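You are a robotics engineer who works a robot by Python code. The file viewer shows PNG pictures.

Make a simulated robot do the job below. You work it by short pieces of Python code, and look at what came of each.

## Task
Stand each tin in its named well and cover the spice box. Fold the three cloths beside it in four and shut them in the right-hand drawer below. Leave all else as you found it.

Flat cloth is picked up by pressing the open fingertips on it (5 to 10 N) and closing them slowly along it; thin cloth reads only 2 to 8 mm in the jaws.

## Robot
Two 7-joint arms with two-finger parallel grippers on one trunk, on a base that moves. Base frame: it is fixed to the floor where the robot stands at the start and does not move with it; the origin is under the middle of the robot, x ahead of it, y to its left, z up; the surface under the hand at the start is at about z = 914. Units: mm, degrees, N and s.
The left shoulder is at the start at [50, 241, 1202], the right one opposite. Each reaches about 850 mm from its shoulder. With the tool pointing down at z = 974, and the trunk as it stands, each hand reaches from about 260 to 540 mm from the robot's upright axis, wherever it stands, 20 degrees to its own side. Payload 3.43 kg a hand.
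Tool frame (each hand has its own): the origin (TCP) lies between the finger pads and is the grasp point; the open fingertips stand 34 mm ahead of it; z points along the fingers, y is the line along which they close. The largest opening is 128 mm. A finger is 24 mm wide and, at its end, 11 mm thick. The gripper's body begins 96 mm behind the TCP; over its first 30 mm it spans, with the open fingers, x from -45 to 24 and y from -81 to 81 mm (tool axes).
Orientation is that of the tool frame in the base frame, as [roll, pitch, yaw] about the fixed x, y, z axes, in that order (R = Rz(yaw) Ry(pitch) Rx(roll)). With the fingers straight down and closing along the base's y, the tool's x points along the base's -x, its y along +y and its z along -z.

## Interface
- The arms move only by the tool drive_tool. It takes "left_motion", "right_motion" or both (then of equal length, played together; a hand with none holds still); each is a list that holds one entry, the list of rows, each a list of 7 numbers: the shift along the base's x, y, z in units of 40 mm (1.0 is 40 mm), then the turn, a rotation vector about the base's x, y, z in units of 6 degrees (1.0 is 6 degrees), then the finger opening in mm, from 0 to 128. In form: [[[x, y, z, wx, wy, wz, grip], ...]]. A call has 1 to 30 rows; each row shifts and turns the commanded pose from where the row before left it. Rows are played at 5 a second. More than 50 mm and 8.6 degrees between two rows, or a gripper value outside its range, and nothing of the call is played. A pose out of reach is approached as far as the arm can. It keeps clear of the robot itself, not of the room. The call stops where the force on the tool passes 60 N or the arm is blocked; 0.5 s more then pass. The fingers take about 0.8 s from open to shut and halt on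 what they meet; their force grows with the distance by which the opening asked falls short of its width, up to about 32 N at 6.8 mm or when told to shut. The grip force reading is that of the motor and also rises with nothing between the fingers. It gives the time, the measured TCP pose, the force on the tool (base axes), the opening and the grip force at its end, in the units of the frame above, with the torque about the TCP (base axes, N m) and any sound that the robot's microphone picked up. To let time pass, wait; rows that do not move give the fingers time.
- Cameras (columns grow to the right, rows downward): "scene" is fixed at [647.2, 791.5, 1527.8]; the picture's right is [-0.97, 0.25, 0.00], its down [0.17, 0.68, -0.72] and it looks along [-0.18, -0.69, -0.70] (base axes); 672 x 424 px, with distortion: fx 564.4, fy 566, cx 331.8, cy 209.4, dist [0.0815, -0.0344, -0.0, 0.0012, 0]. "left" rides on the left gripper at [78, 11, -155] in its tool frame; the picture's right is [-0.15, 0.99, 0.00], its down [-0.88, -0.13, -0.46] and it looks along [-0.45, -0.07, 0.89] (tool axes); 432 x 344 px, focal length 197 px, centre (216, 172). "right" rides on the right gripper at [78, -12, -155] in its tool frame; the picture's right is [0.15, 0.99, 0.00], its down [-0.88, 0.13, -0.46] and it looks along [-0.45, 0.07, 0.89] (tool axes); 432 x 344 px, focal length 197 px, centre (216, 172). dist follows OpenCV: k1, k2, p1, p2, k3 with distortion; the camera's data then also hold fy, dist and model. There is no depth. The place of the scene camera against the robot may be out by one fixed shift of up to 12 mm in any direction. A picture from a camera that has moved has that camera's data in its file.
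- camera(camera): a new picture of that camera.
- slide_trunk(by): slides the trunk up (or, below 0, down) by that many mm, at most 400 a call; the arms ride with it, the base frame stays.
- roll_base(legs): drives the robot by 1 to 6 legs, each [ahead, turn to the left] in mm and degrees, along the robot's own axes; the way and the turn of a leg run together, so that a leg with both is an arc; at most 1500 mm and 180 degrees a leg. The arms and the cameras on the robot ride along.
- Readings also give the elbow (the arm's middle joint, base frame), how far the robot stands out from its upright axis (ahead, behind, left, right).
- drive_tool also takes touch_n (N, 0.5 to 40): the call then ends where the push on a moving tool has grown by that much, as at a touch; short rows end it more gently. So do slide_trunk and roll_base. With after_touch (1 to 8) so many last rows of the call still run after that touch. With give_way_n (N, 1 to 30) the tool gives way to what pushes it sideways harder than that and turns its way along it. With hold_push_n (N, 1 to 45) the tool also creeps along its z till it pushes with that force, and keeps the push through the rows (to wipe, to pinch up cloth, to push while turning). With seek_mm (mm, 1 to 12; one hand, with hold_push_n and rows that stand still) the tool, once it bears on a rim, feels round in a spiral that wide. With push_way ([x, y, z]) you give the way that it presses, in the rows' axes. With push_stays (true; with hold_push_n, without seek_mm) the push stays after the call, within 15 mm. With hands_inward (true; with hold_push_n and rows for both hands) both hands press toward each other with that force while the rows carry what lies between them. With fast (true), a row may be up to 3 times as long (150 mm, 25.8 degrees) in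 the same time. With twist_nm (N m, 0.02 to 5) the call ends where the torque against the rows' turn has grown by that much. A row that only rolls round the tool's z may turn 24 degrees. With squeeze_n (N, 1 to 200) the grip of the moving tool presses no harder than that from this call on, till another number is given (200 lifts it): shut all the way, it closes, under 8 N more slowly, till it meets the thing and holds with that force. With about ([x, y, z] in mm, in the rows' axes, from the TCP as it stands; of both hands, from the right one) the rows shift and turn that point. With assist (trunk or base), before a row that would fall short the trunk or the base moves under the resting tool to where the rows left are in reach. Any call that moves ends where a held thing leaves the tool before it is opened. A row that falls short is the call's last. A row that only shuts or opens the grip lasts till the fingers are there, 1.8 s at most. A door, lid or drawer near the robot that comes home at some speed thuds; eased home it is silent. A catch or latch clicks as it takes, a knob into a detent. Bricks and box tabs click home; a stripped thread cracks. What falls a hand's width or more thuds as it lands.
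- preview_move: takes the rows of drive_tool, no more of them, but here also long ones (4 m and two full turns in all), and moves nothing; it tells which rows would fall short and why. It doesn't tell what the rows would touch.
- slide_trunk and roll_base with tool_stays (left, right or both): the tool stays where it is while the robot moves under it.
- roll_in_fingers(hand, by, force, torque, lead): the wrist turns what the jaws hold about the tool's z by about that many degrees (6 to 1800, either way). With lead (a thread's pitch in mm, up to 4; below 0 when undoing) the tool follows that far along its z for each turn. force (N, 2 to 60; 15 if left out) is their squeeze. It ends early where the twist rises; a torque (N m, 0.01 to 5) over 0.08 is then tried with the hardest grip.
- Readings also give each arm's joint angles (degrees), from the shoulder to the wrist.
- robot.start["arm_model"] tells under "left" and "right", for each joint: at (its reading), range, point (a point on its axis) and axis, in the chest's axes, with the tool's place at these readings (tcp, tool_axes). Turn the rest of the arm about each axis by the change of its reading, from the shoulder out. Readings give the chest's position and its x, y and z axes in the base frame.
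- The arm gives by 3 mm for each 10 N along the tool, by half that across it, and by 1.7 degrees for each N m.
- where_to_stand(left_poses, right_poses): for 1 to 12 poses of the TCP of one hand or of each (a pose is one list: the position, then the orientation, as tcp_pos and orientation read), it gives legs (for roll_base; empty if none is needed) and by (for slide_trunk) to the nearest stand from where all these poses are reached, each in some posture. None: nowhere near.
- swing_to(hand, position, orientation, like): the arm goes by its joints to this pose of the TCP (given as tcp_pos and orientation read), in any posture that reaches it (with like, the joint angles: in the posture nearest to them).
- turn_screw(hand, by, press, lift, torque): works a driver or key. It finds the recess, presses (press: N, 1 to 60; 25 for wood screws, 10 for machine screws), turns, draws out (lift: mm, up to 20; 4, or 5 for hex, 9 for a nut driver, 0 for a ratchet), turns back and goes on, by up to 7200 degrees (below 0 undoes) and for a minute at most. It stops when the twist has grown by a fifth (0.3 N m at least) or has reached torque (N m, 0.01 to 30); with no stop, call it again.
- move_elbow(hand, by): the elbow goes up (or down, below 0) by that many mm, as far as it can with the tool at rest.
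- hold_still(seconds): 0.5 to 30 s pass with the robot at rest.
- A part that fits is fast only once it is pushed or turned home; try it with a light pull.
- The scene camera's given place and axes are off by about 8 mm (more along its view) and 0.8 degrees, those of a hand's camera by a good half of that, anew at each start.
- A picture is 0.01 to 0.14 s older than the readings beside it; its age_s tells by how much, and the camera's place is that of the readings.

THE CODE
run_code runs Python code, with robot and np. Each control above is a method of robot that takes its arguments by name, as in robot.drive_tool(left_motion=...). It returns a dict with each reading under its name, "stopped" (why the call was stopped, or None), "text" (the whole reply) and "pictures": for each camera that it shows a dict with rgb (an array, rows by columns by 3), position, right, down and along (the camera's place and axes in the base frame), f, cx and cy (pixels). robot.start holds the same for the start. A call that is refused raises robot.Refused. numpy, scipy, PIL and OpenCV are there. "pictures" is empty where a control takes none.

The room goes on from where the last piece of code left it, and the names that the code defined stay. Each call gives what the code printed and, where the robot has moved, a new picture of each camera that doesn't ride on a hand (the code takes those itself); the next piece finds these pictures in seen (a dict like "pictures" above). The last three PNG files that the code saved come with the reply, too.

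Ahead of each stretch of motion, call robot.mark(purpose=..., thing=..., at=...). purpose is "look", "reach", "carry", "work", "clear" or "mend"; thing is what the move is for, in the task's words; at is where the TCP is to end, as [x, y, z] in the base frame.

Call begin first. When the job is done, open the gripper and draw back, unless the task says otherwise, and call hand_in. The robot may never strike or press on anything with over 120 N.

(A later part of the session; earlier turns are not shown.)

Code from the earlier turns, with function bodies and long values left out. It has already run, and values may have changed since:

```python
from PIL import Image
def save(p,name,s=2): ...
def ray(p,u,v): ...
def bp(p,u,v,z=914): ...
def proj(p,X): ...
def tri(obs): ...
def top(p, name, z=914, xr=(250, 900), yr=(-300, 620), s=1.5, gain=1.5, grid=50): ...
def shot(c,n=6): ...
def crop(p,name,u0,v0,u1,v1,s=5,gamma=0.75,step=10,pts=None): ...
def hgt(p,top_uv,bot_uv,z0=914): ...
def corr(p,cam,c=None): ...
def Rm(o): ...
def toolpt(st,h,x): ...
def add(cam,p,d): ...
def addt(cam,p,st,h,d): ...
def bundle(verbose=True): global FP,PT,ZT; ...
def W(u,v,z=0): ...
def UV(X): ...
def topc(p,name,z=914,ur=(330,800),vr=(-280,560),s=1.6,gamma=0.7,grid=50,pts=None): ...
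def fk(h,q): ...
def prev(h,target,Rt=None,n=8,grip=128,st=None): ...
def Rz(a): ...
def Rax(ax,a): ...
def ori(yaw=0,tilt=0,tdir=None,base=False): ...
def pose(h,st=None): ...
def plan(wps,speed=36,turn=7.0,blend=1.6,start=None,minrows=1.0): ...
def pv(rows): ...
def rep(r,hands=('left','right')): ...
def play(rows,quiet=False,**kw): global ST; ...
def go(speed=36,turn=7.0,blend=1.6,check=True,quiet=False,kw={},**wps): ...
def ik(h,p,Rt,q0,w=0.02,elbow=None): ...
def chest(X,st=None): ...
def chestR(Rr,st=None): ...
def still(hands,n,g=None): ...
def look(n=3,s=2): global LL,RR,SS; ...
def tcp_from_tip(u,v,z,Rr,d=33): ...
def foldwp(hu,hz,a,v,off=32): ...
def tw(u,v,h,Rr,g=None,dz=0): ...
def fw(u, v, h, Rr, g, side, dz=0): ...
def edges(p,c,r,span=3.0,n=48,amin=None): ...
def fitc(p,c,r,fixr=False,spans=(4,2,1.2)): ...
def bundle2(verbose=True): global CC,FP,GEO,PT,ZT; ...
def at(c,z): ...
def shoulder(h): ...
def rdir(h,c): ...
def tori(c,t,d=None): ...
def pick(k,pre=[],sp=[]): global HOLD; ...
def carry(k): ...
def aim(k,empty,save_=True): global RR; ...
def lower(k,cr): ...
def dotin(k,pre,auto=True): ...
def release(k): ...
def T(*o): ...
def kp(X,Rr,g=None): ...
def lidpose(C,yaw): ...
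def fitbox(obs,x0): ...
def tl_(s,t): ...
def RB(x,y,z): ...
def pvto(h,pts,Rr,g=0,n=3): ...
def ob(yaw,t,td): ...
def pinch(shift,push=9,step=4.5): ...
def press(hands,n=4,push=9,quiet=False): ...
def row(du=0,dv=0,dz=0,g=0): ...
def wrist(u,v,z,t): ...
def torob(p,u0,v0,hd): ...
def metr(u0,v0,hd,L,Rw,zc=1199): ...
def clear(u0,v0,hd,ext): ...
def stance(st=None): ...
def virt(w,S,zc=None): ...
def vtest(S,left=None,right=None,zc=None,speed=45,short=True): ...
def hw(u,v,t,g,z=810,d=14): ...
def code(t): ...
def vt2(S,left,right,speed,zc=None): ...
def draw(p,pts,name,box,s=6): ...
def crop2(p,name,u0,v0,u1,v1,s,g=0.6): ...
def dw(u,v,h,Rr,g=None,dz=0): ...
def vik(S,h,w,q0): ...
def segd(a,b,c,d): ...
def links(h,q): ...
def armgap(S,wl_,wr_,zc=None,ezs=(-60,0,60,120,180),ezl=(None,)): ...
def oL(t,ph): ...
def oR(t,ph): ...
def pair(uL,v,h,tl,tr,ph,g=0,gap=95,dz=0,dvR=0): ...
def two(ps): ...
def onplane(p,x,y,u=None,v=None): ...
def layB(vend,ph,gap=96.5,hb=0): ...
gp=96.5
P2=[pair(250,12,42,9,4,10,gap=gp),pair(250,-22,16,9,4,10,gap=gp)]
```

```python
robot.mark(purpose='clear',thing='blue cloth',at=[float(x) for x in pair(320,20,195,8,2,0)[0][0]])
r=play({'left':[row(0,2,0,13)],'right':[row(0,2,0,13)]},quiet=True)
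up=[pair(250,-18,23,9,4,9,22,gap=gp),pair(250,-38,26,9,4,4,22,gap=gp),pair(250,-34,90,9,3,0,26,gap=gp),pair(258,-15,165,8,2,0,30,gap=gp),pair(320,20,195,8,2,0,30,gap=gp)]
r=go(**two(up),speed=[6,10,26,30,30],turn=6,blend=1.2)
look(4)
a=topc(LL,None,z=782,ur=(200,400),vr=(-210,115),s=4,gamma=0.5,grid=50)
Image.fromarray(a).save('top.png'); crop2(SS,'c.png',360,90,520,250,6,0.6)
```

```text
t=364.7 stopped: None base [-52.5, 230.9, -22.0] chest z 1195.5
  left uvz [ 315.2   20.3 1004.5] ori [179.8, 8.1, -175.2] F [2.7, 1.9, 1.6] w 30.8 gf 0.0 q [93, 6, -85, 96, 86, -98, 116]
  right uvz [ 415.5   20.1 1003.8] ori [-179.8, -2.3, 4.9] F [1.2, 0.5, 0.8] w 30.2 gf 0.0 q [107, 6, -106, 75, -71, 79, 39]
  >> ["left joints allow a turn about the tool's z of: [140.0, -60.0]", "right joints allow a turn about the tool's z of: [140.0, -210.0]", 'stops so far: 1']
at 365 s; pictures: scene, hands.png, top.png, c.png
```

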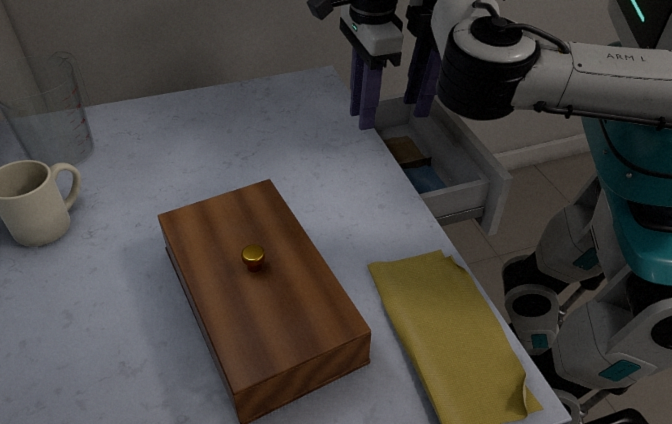

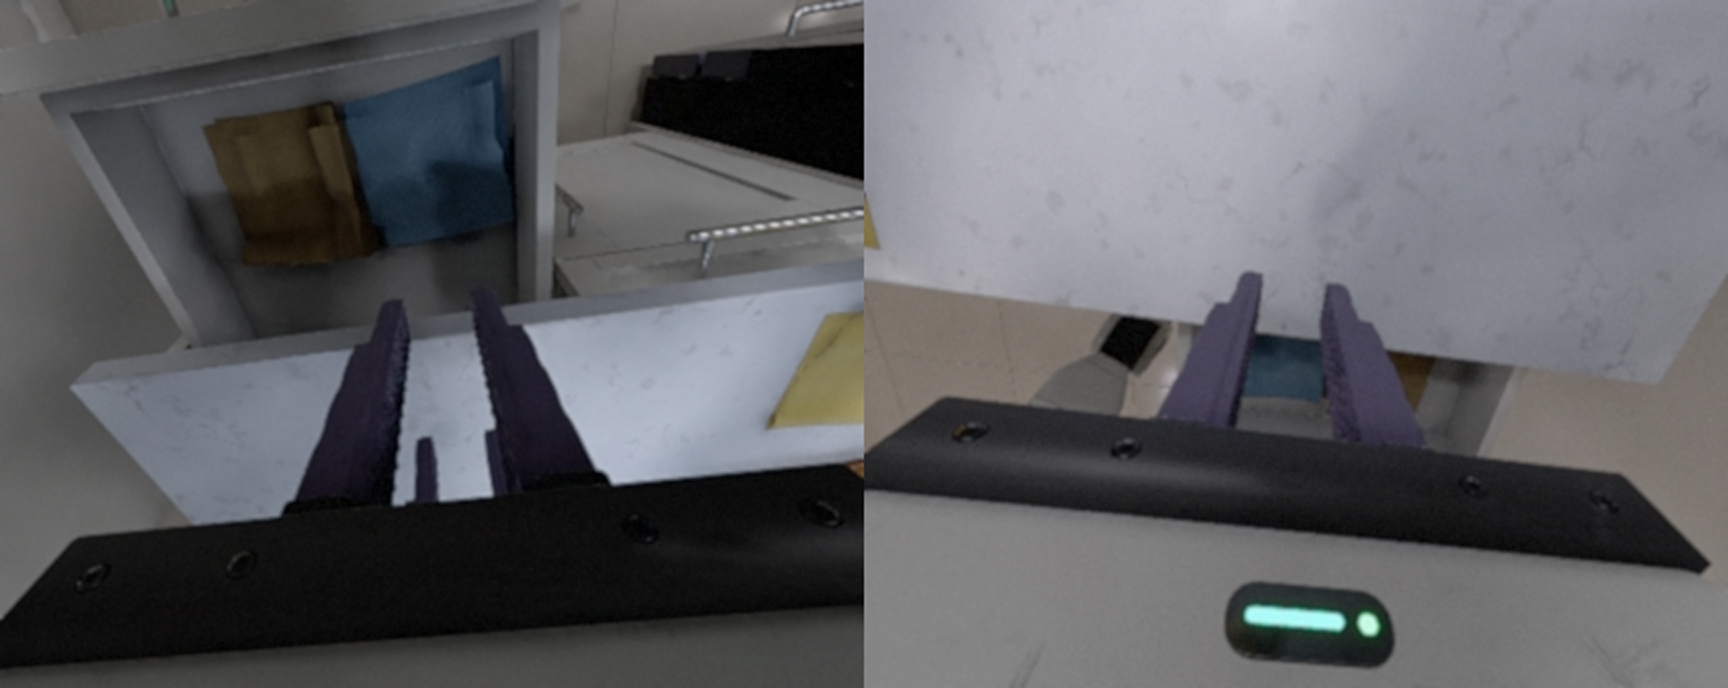

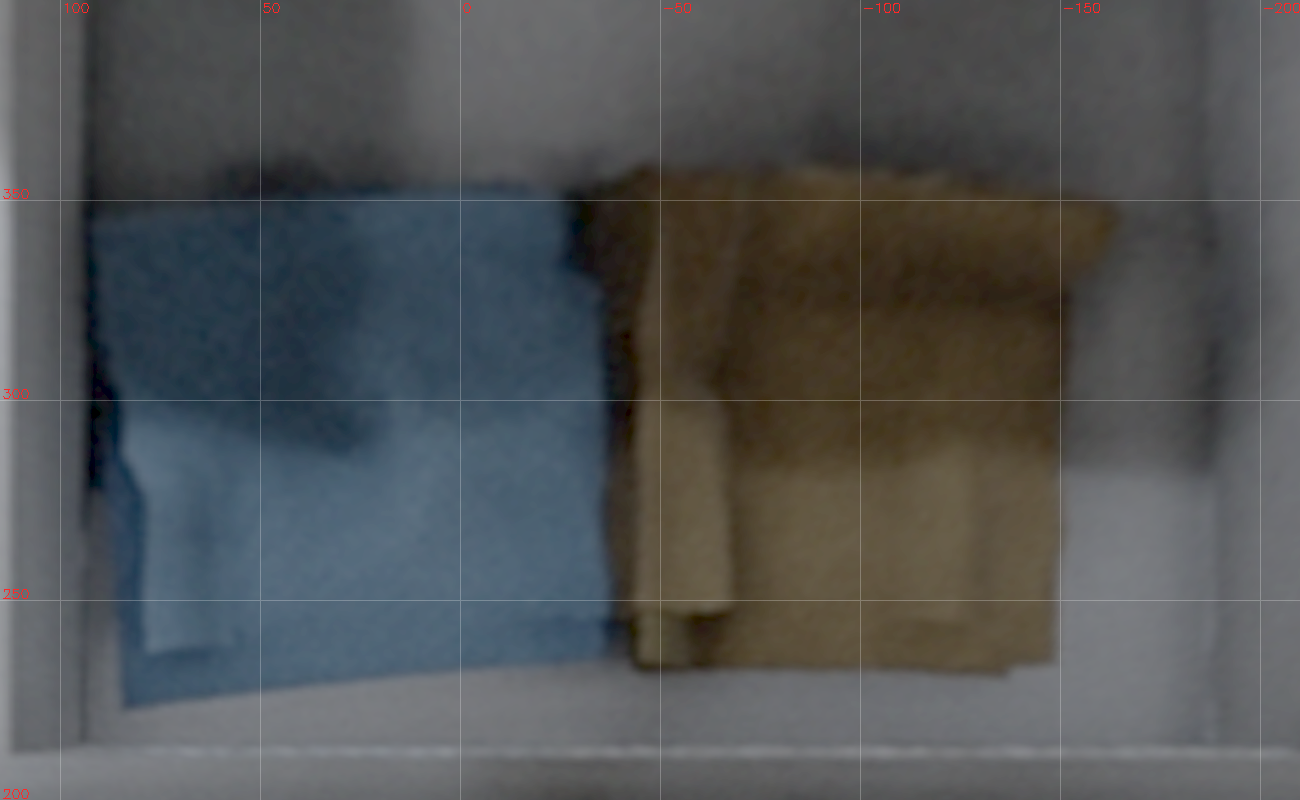

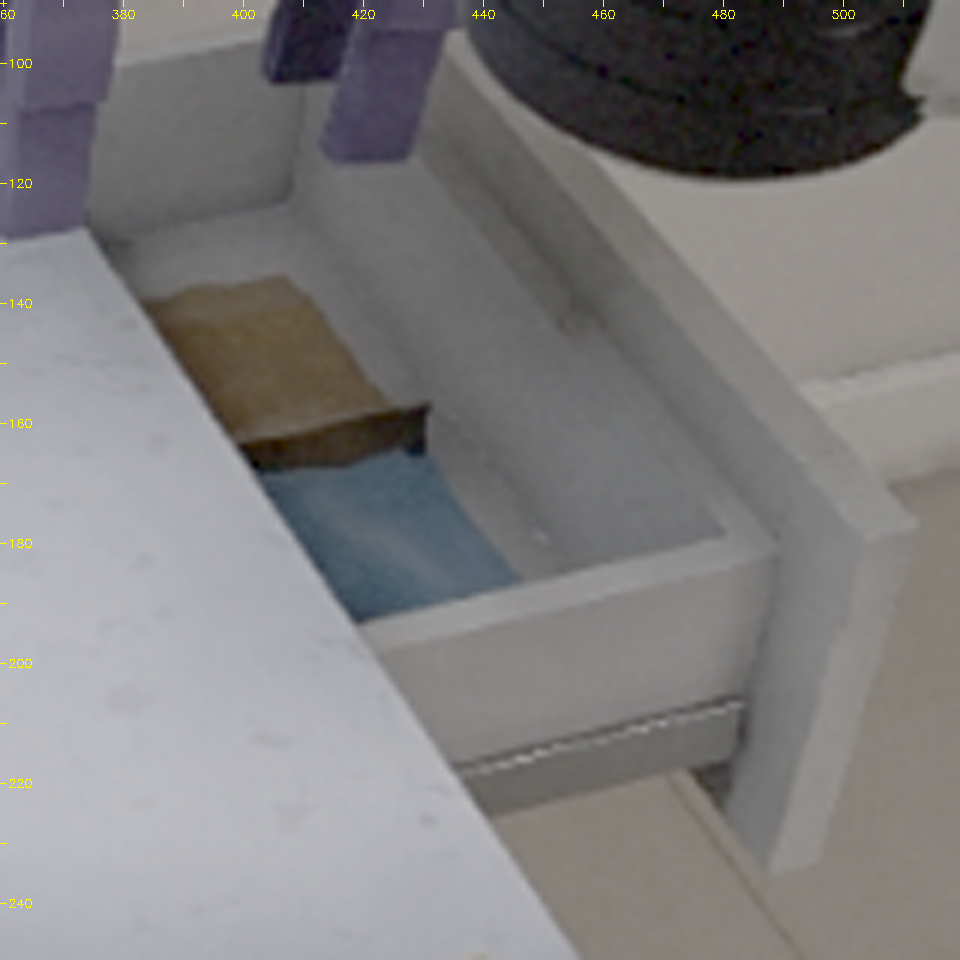

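```python
robot.mark(purpose='reach',thing='yellow cloth',at=[float(x) for x in tw(445,398,4,ori(0,8))[0]])
ST=robot.roll_base(legs=[[0,38]]); rep(ST); print(stance())
look(3)
a=topc(LL,None,z=916,ur=(360,540),vr=(255,545),s=4,gamma=0.8,grid=25)
b=topc(RR,None,z=916,ur=(360,540),vr=(255,545),s=4,gamma=0.8,grid=25)
Image.fromarray(np.concatenate([a,b],0)).save('top.png')
```

```text
t=367.1 stopped: None base [-56.6, 228.9, 15.5] chest z 1195.4
  left uvz [ 373.3  278.3 1004.3] ori [179.9, 8.0, -137.4] F [1.6, 3.6, 0.4] w 30.8 gf 0.1 q [93, 6, -85, 96, 86, -98, 116]
  right uvz [ 452.3  339.5 1003.5] ori [180.0, -2.2, 42.8] F [0.3, 1.1, 0.8] w 30.2 gf 0.1 q [107, 6, -106, 75, -71, 79, 39]
  >> ['stops so far: 1']
(-36.31268680000247, 232.98102664673132, 10.469999999999999)
at 367 s; pictures: scene, hands.png, top.png
```

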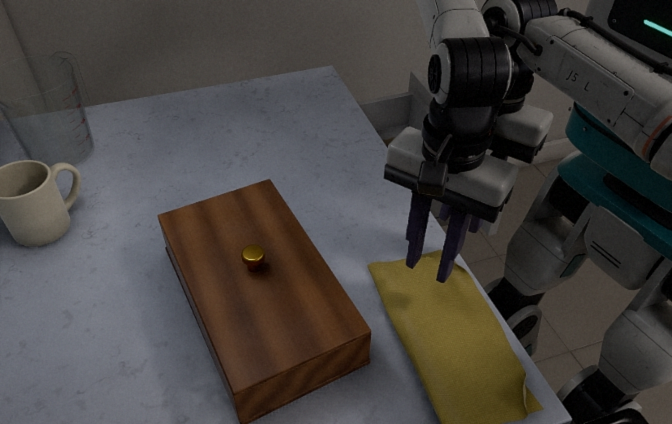

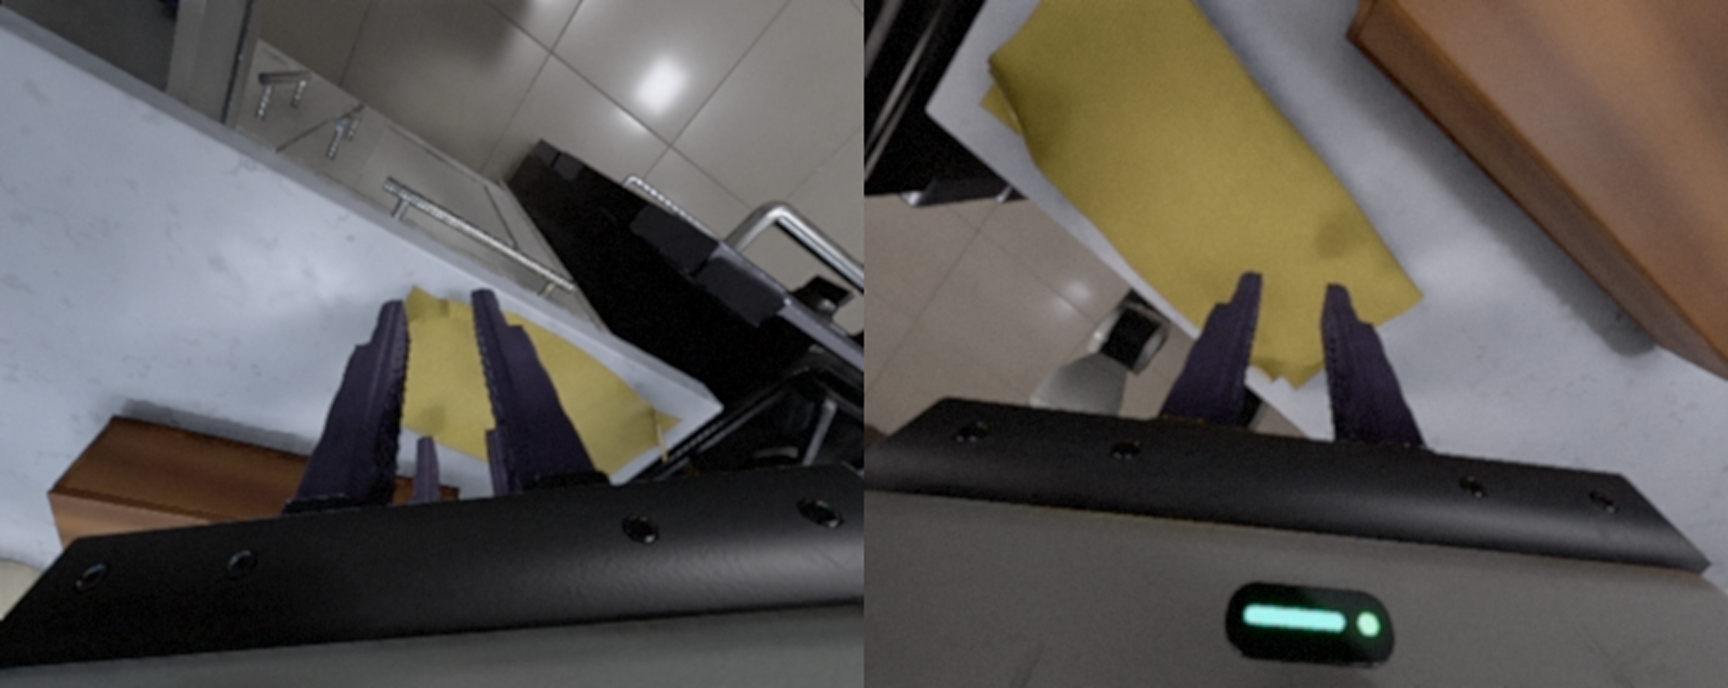

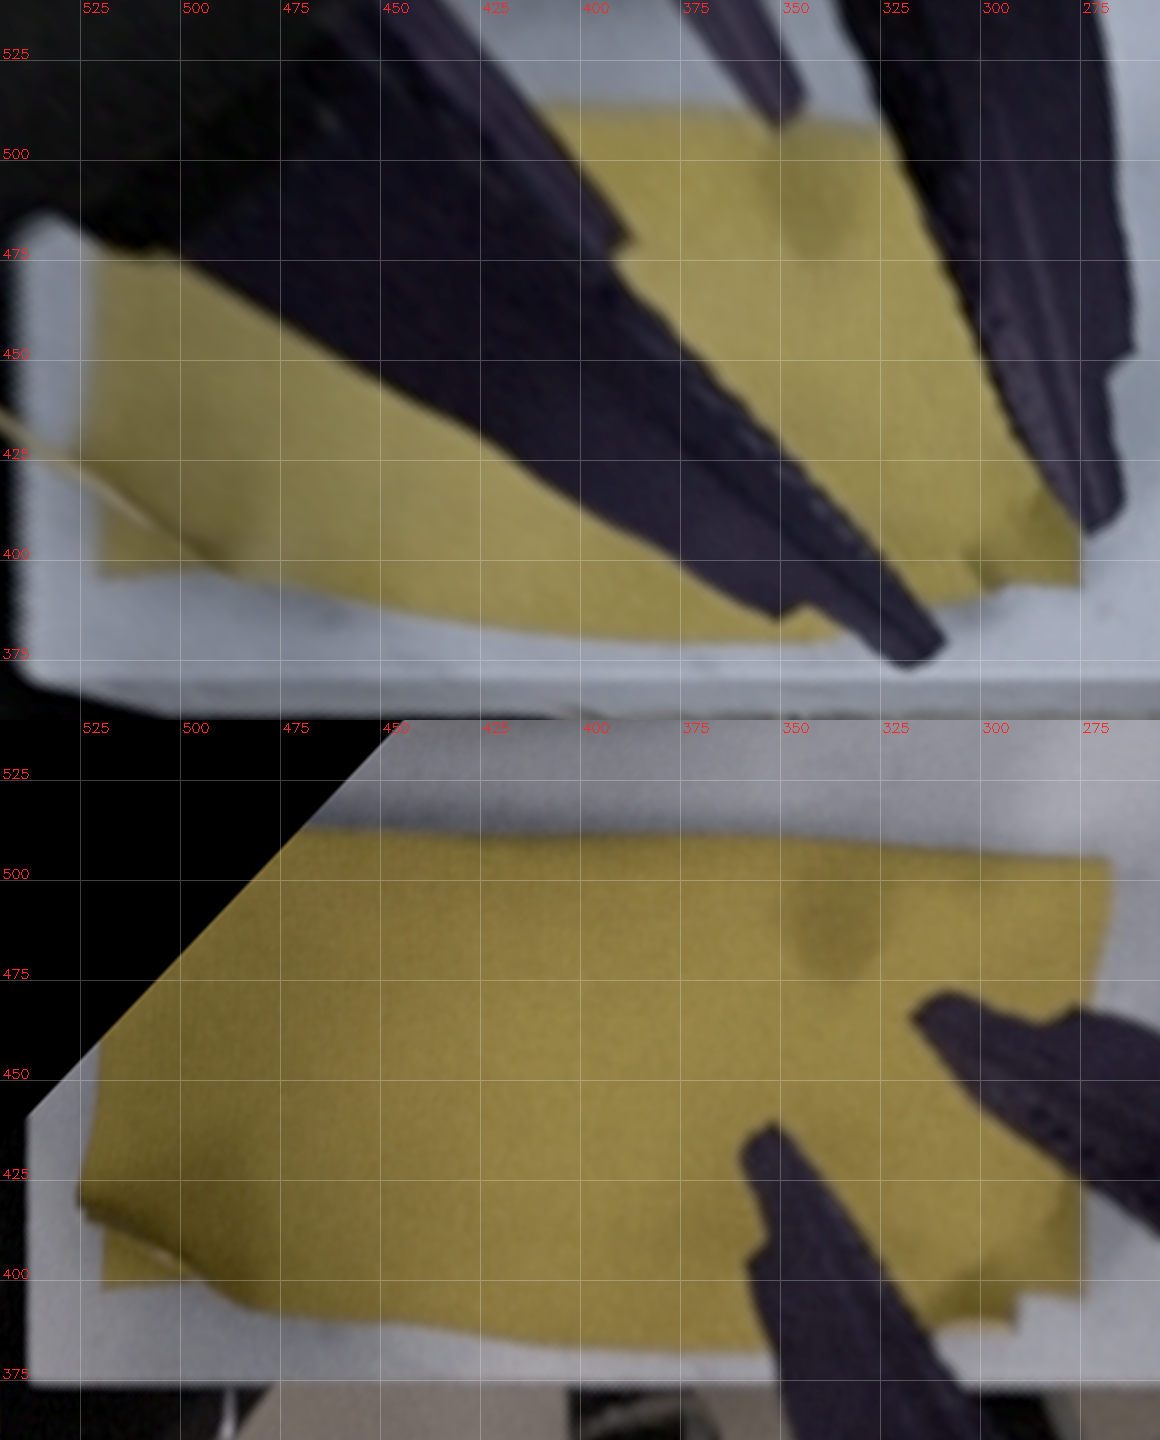

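```python
robot.mark(purpose='mend',thing='yellow cloth',at=[float(x) for x in tw(386,521,5.3,ori(0,8))[0]])
A8=ori(0,8); B=ori(-180,7,0)
wl=[tw(352,375,55,ori(15,10),20),tw(400,470,45,A8,12),tw(428,486,22,A8,12),tw(427,487,5.6,A8,12),tw(386,520,5.3,A8,12),tw(372,520,22,ori(0,11),20),tw(335,470,50,ori(0,16),30)]
wr=[tw(470,325,57,ori(-162,5,0),50),tw(470,300,57,B,80),tw(465,290,55,B,100),tw(465,290,55,B,110),tw(460,295,50,B,120),tw(458,305,48,B,120),tw(452,335,40,B,120)]
r=go(left=wl,right=wr,speed=[30,32,20,10,10,15,28],turn=7,blend=1.0)
look(3)
a=topc(LL,None,z=916,ur=(360,540),vr=(255,545),s=4,gamma=0.8,grid=25)
b=topc(SS,None,z=916,ur=(360,540),vr=(255,545),s=4,gamma=0.8,grid=25)
Image.fromarray(np.concatenate([a,b],0)).save('top.png')
```

```text
t=372.0 stopped: None base [-56.6, 228.9, 15.5] chest z 1195.3
  left uvz [325.9 469.6 995.6] ori [179.8, 16.0, -175.1] F [0.0, 1.2, 1.3] w 30.8 gf 0.1 q [90, 50, -84, 130, 79, -89, 69]
  right uvz [448.4 334.8 986.8] ori [179.8, -7.0, 4.9] F [-0.4, 0.5, 0.8] w 120.2 gf 0.0 q [110, 5, -111, 81, -74, 74, 82]
  >> ["left joints allow a turn about the tool's z of: [240.0, -100.0]", "right joints allow a turn about the tool's z of: [110.0, -250.0]", 'stops so far: 1']
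at 372 s; pictures: scene, hands.png, top.png
```

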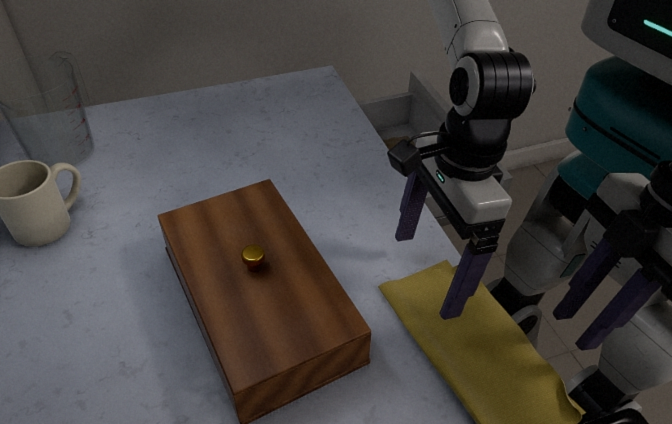

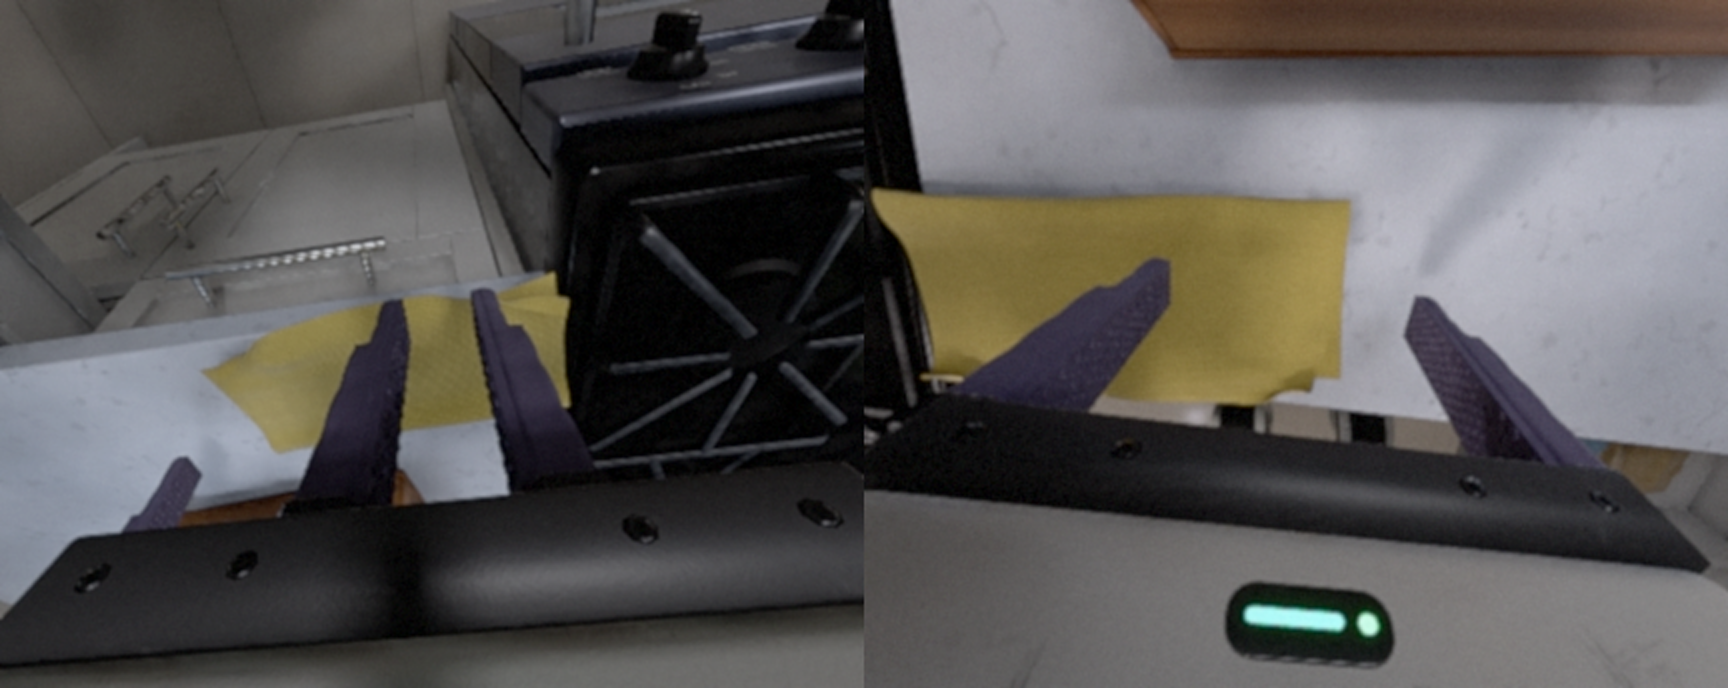

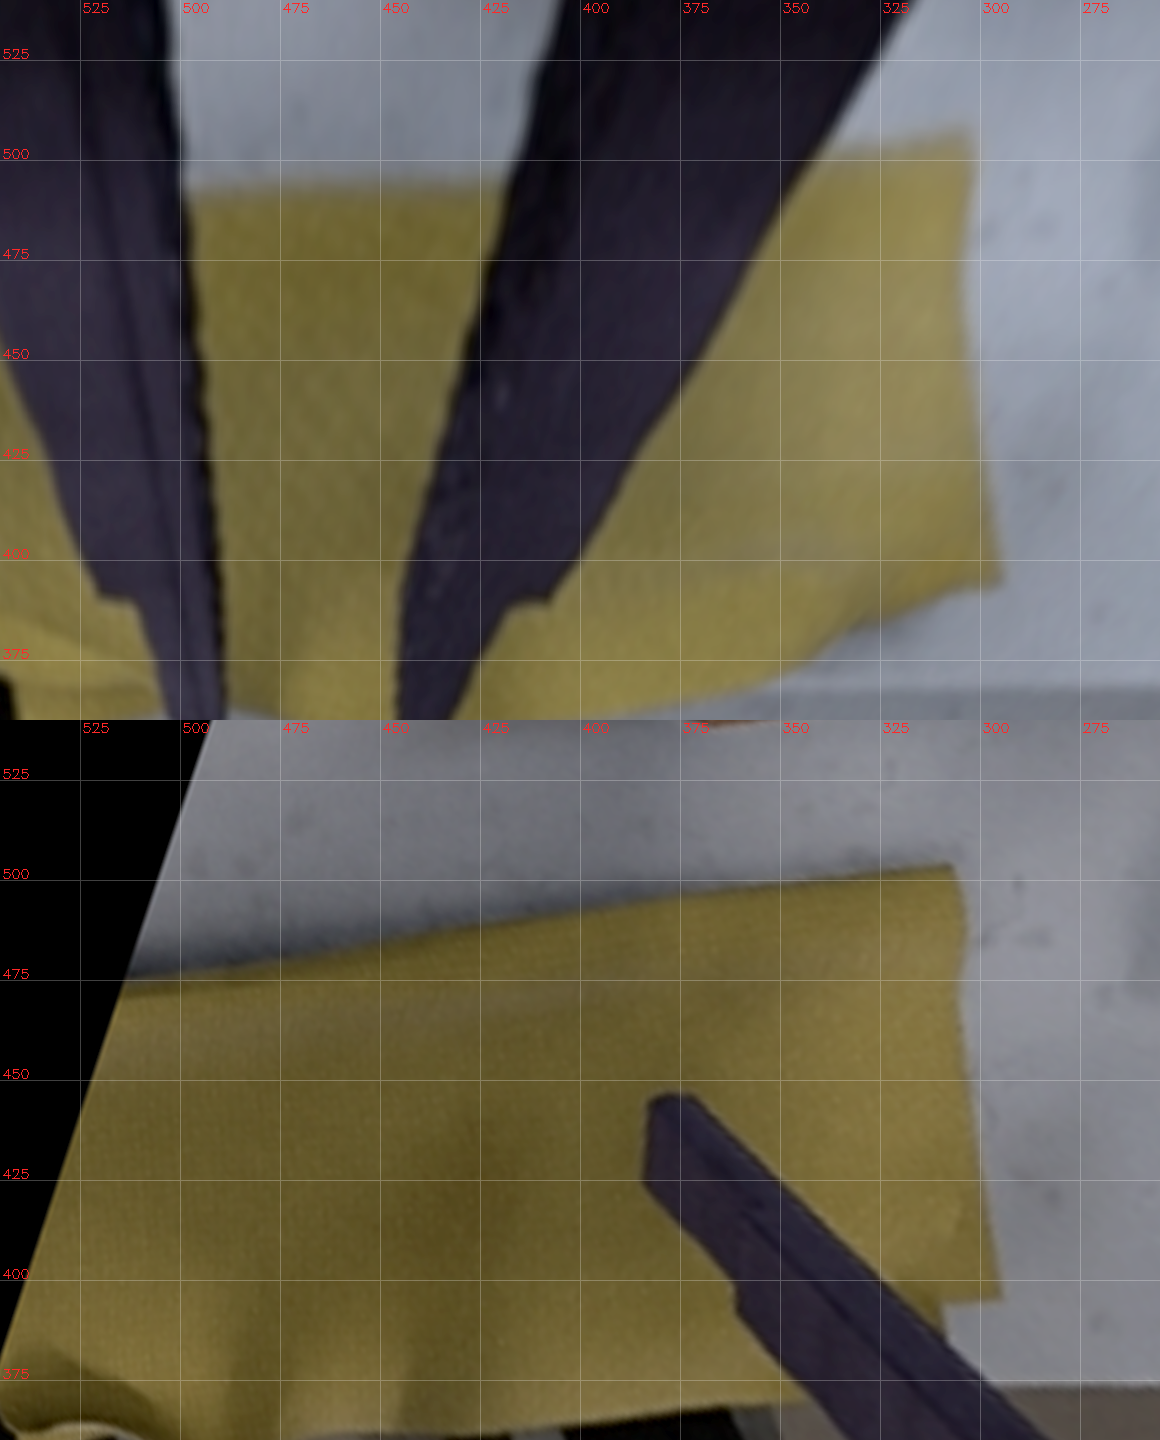

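```python
a=topc(LL,None,z=916,ur=(335,530),vr=(280,590),s=4,gamma=0.8,grid=25)
b=topc(RR,None,z=916,ur=(335,530),vr=(280,590),s=4,gamma=0.8,grid=25)
Image.fromarray(np.concatenate([a,b],0)).save('top.png')
crop2(LL,'a.png',90,120,310,240,7,0.8); crop2(SS,'c.png',480,330,620,424,8,0.7)
```

```text
at 372 s; pictures: top.png, a.png, c.png
```

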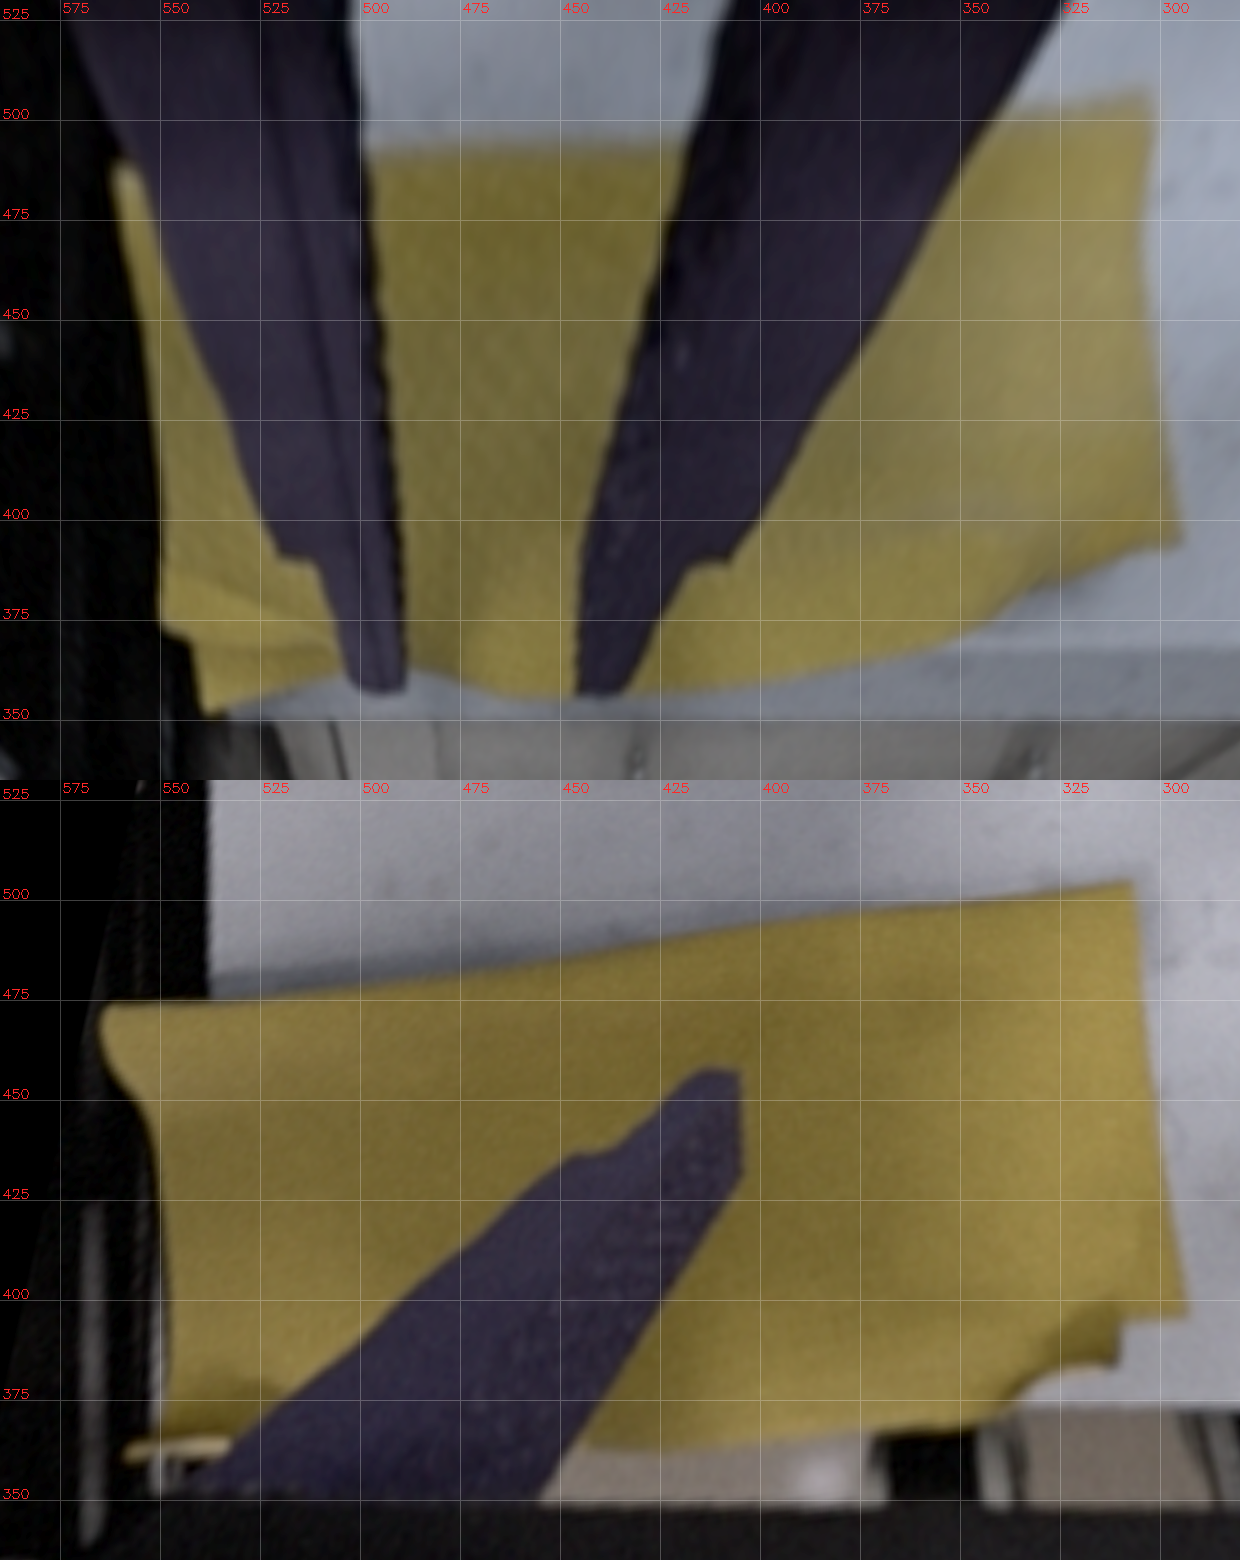

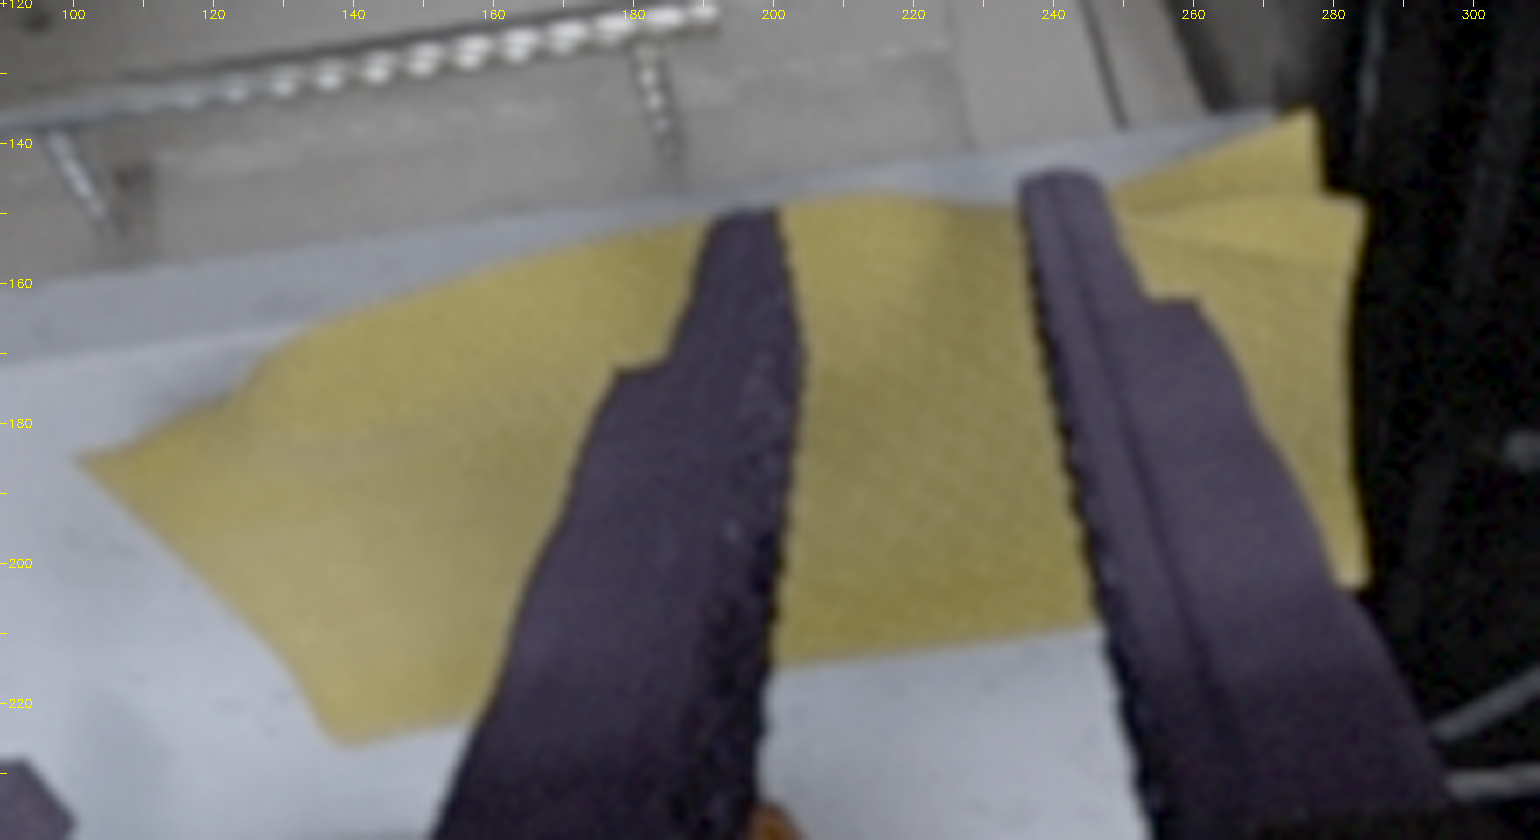

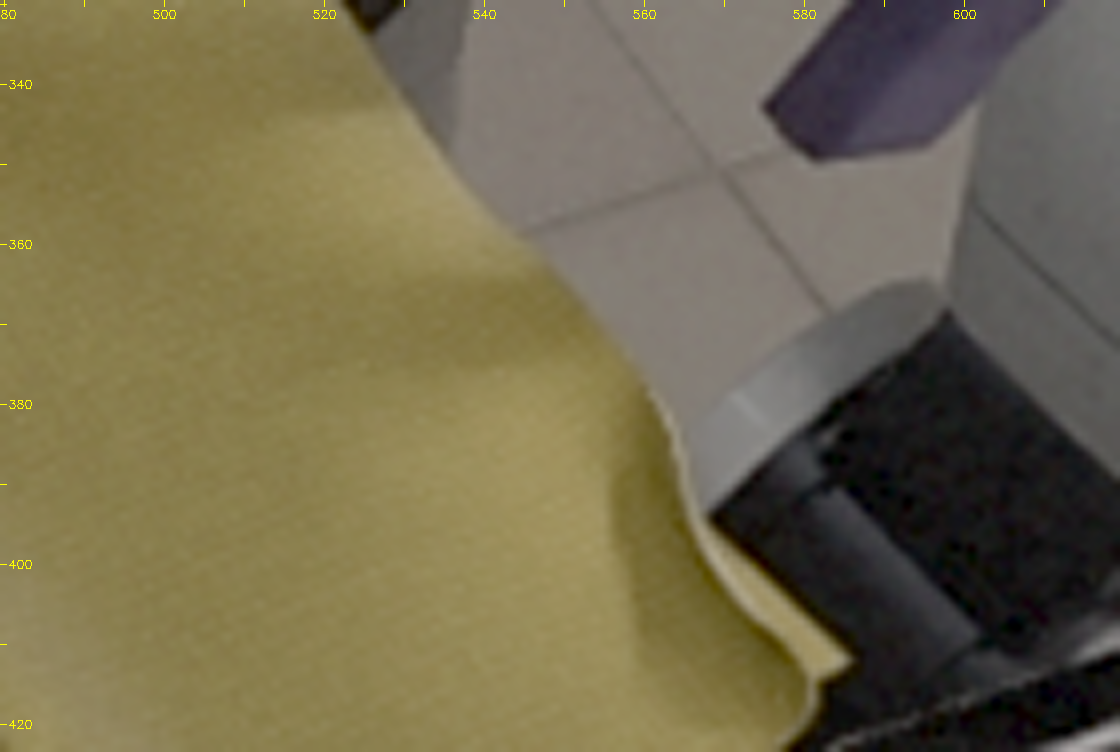

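```python
robot.mark(purpose='mend',thing='yellow cloth',at=[float(x) for x in tw(465,402,4,ori(-180,5,0))[0]])
By=ori(-173,5,7)
r=go(right=[tw(438,418,22,By,120),tw(437,422,5.2,By,120)],speed=[24,9],blend=1.0,quiet=True)
r=press(['right'],n=3,push=6)
LLa=LL
r=play({'right':[row(4.5,0.5,0,120)]*3},hold_push_n=6,push_way=[0,0,-1])
look(3)
a=topc(LLa,None,z=916,ur=(335,530),vr=(280,590),s=4,gamma=0.8,grid=25)
b=topc(LL,None,z=916,ur=(335,530),vr=(280,590),s=4,gamma=0.8,grid=25)
Image.fromarray(np.concatenate([a,b],0)).save('top.png')
```

```text
t=374.6 stopped: None base [-56.6, 228.9, 15.5] chest z 1195.4
  right uvz [434.4 421.8 950.5] ori [-179.8, -5.2, 12.3] F [-0.4, 0.8, 4.6] w 120.2 gf 0.1 q [102, -10, -110, 62, -74, 75, 73]
  >> ["right joints allow a turn about the tool's z of: [100.0, -240.0]", 'stops so far: 1']
t=375.6 stopped: None base [-56.6, 228.9, 15.5] chest z 1195.3
  right uvz [447.3 423.5 950.4] ori [-179.9, -5.1, 12.2] F [-3.0, 0.1, 4.9] w 120.2 gf 0.7 q [100, -12, -110, 58, -74, 76, 70]
  >> ["right joints allow a turn about the tool's z of: [100.0, -240.0]", 'stops so far: 1']
at 376 s; pictures: scene, hands.png, top.png
```

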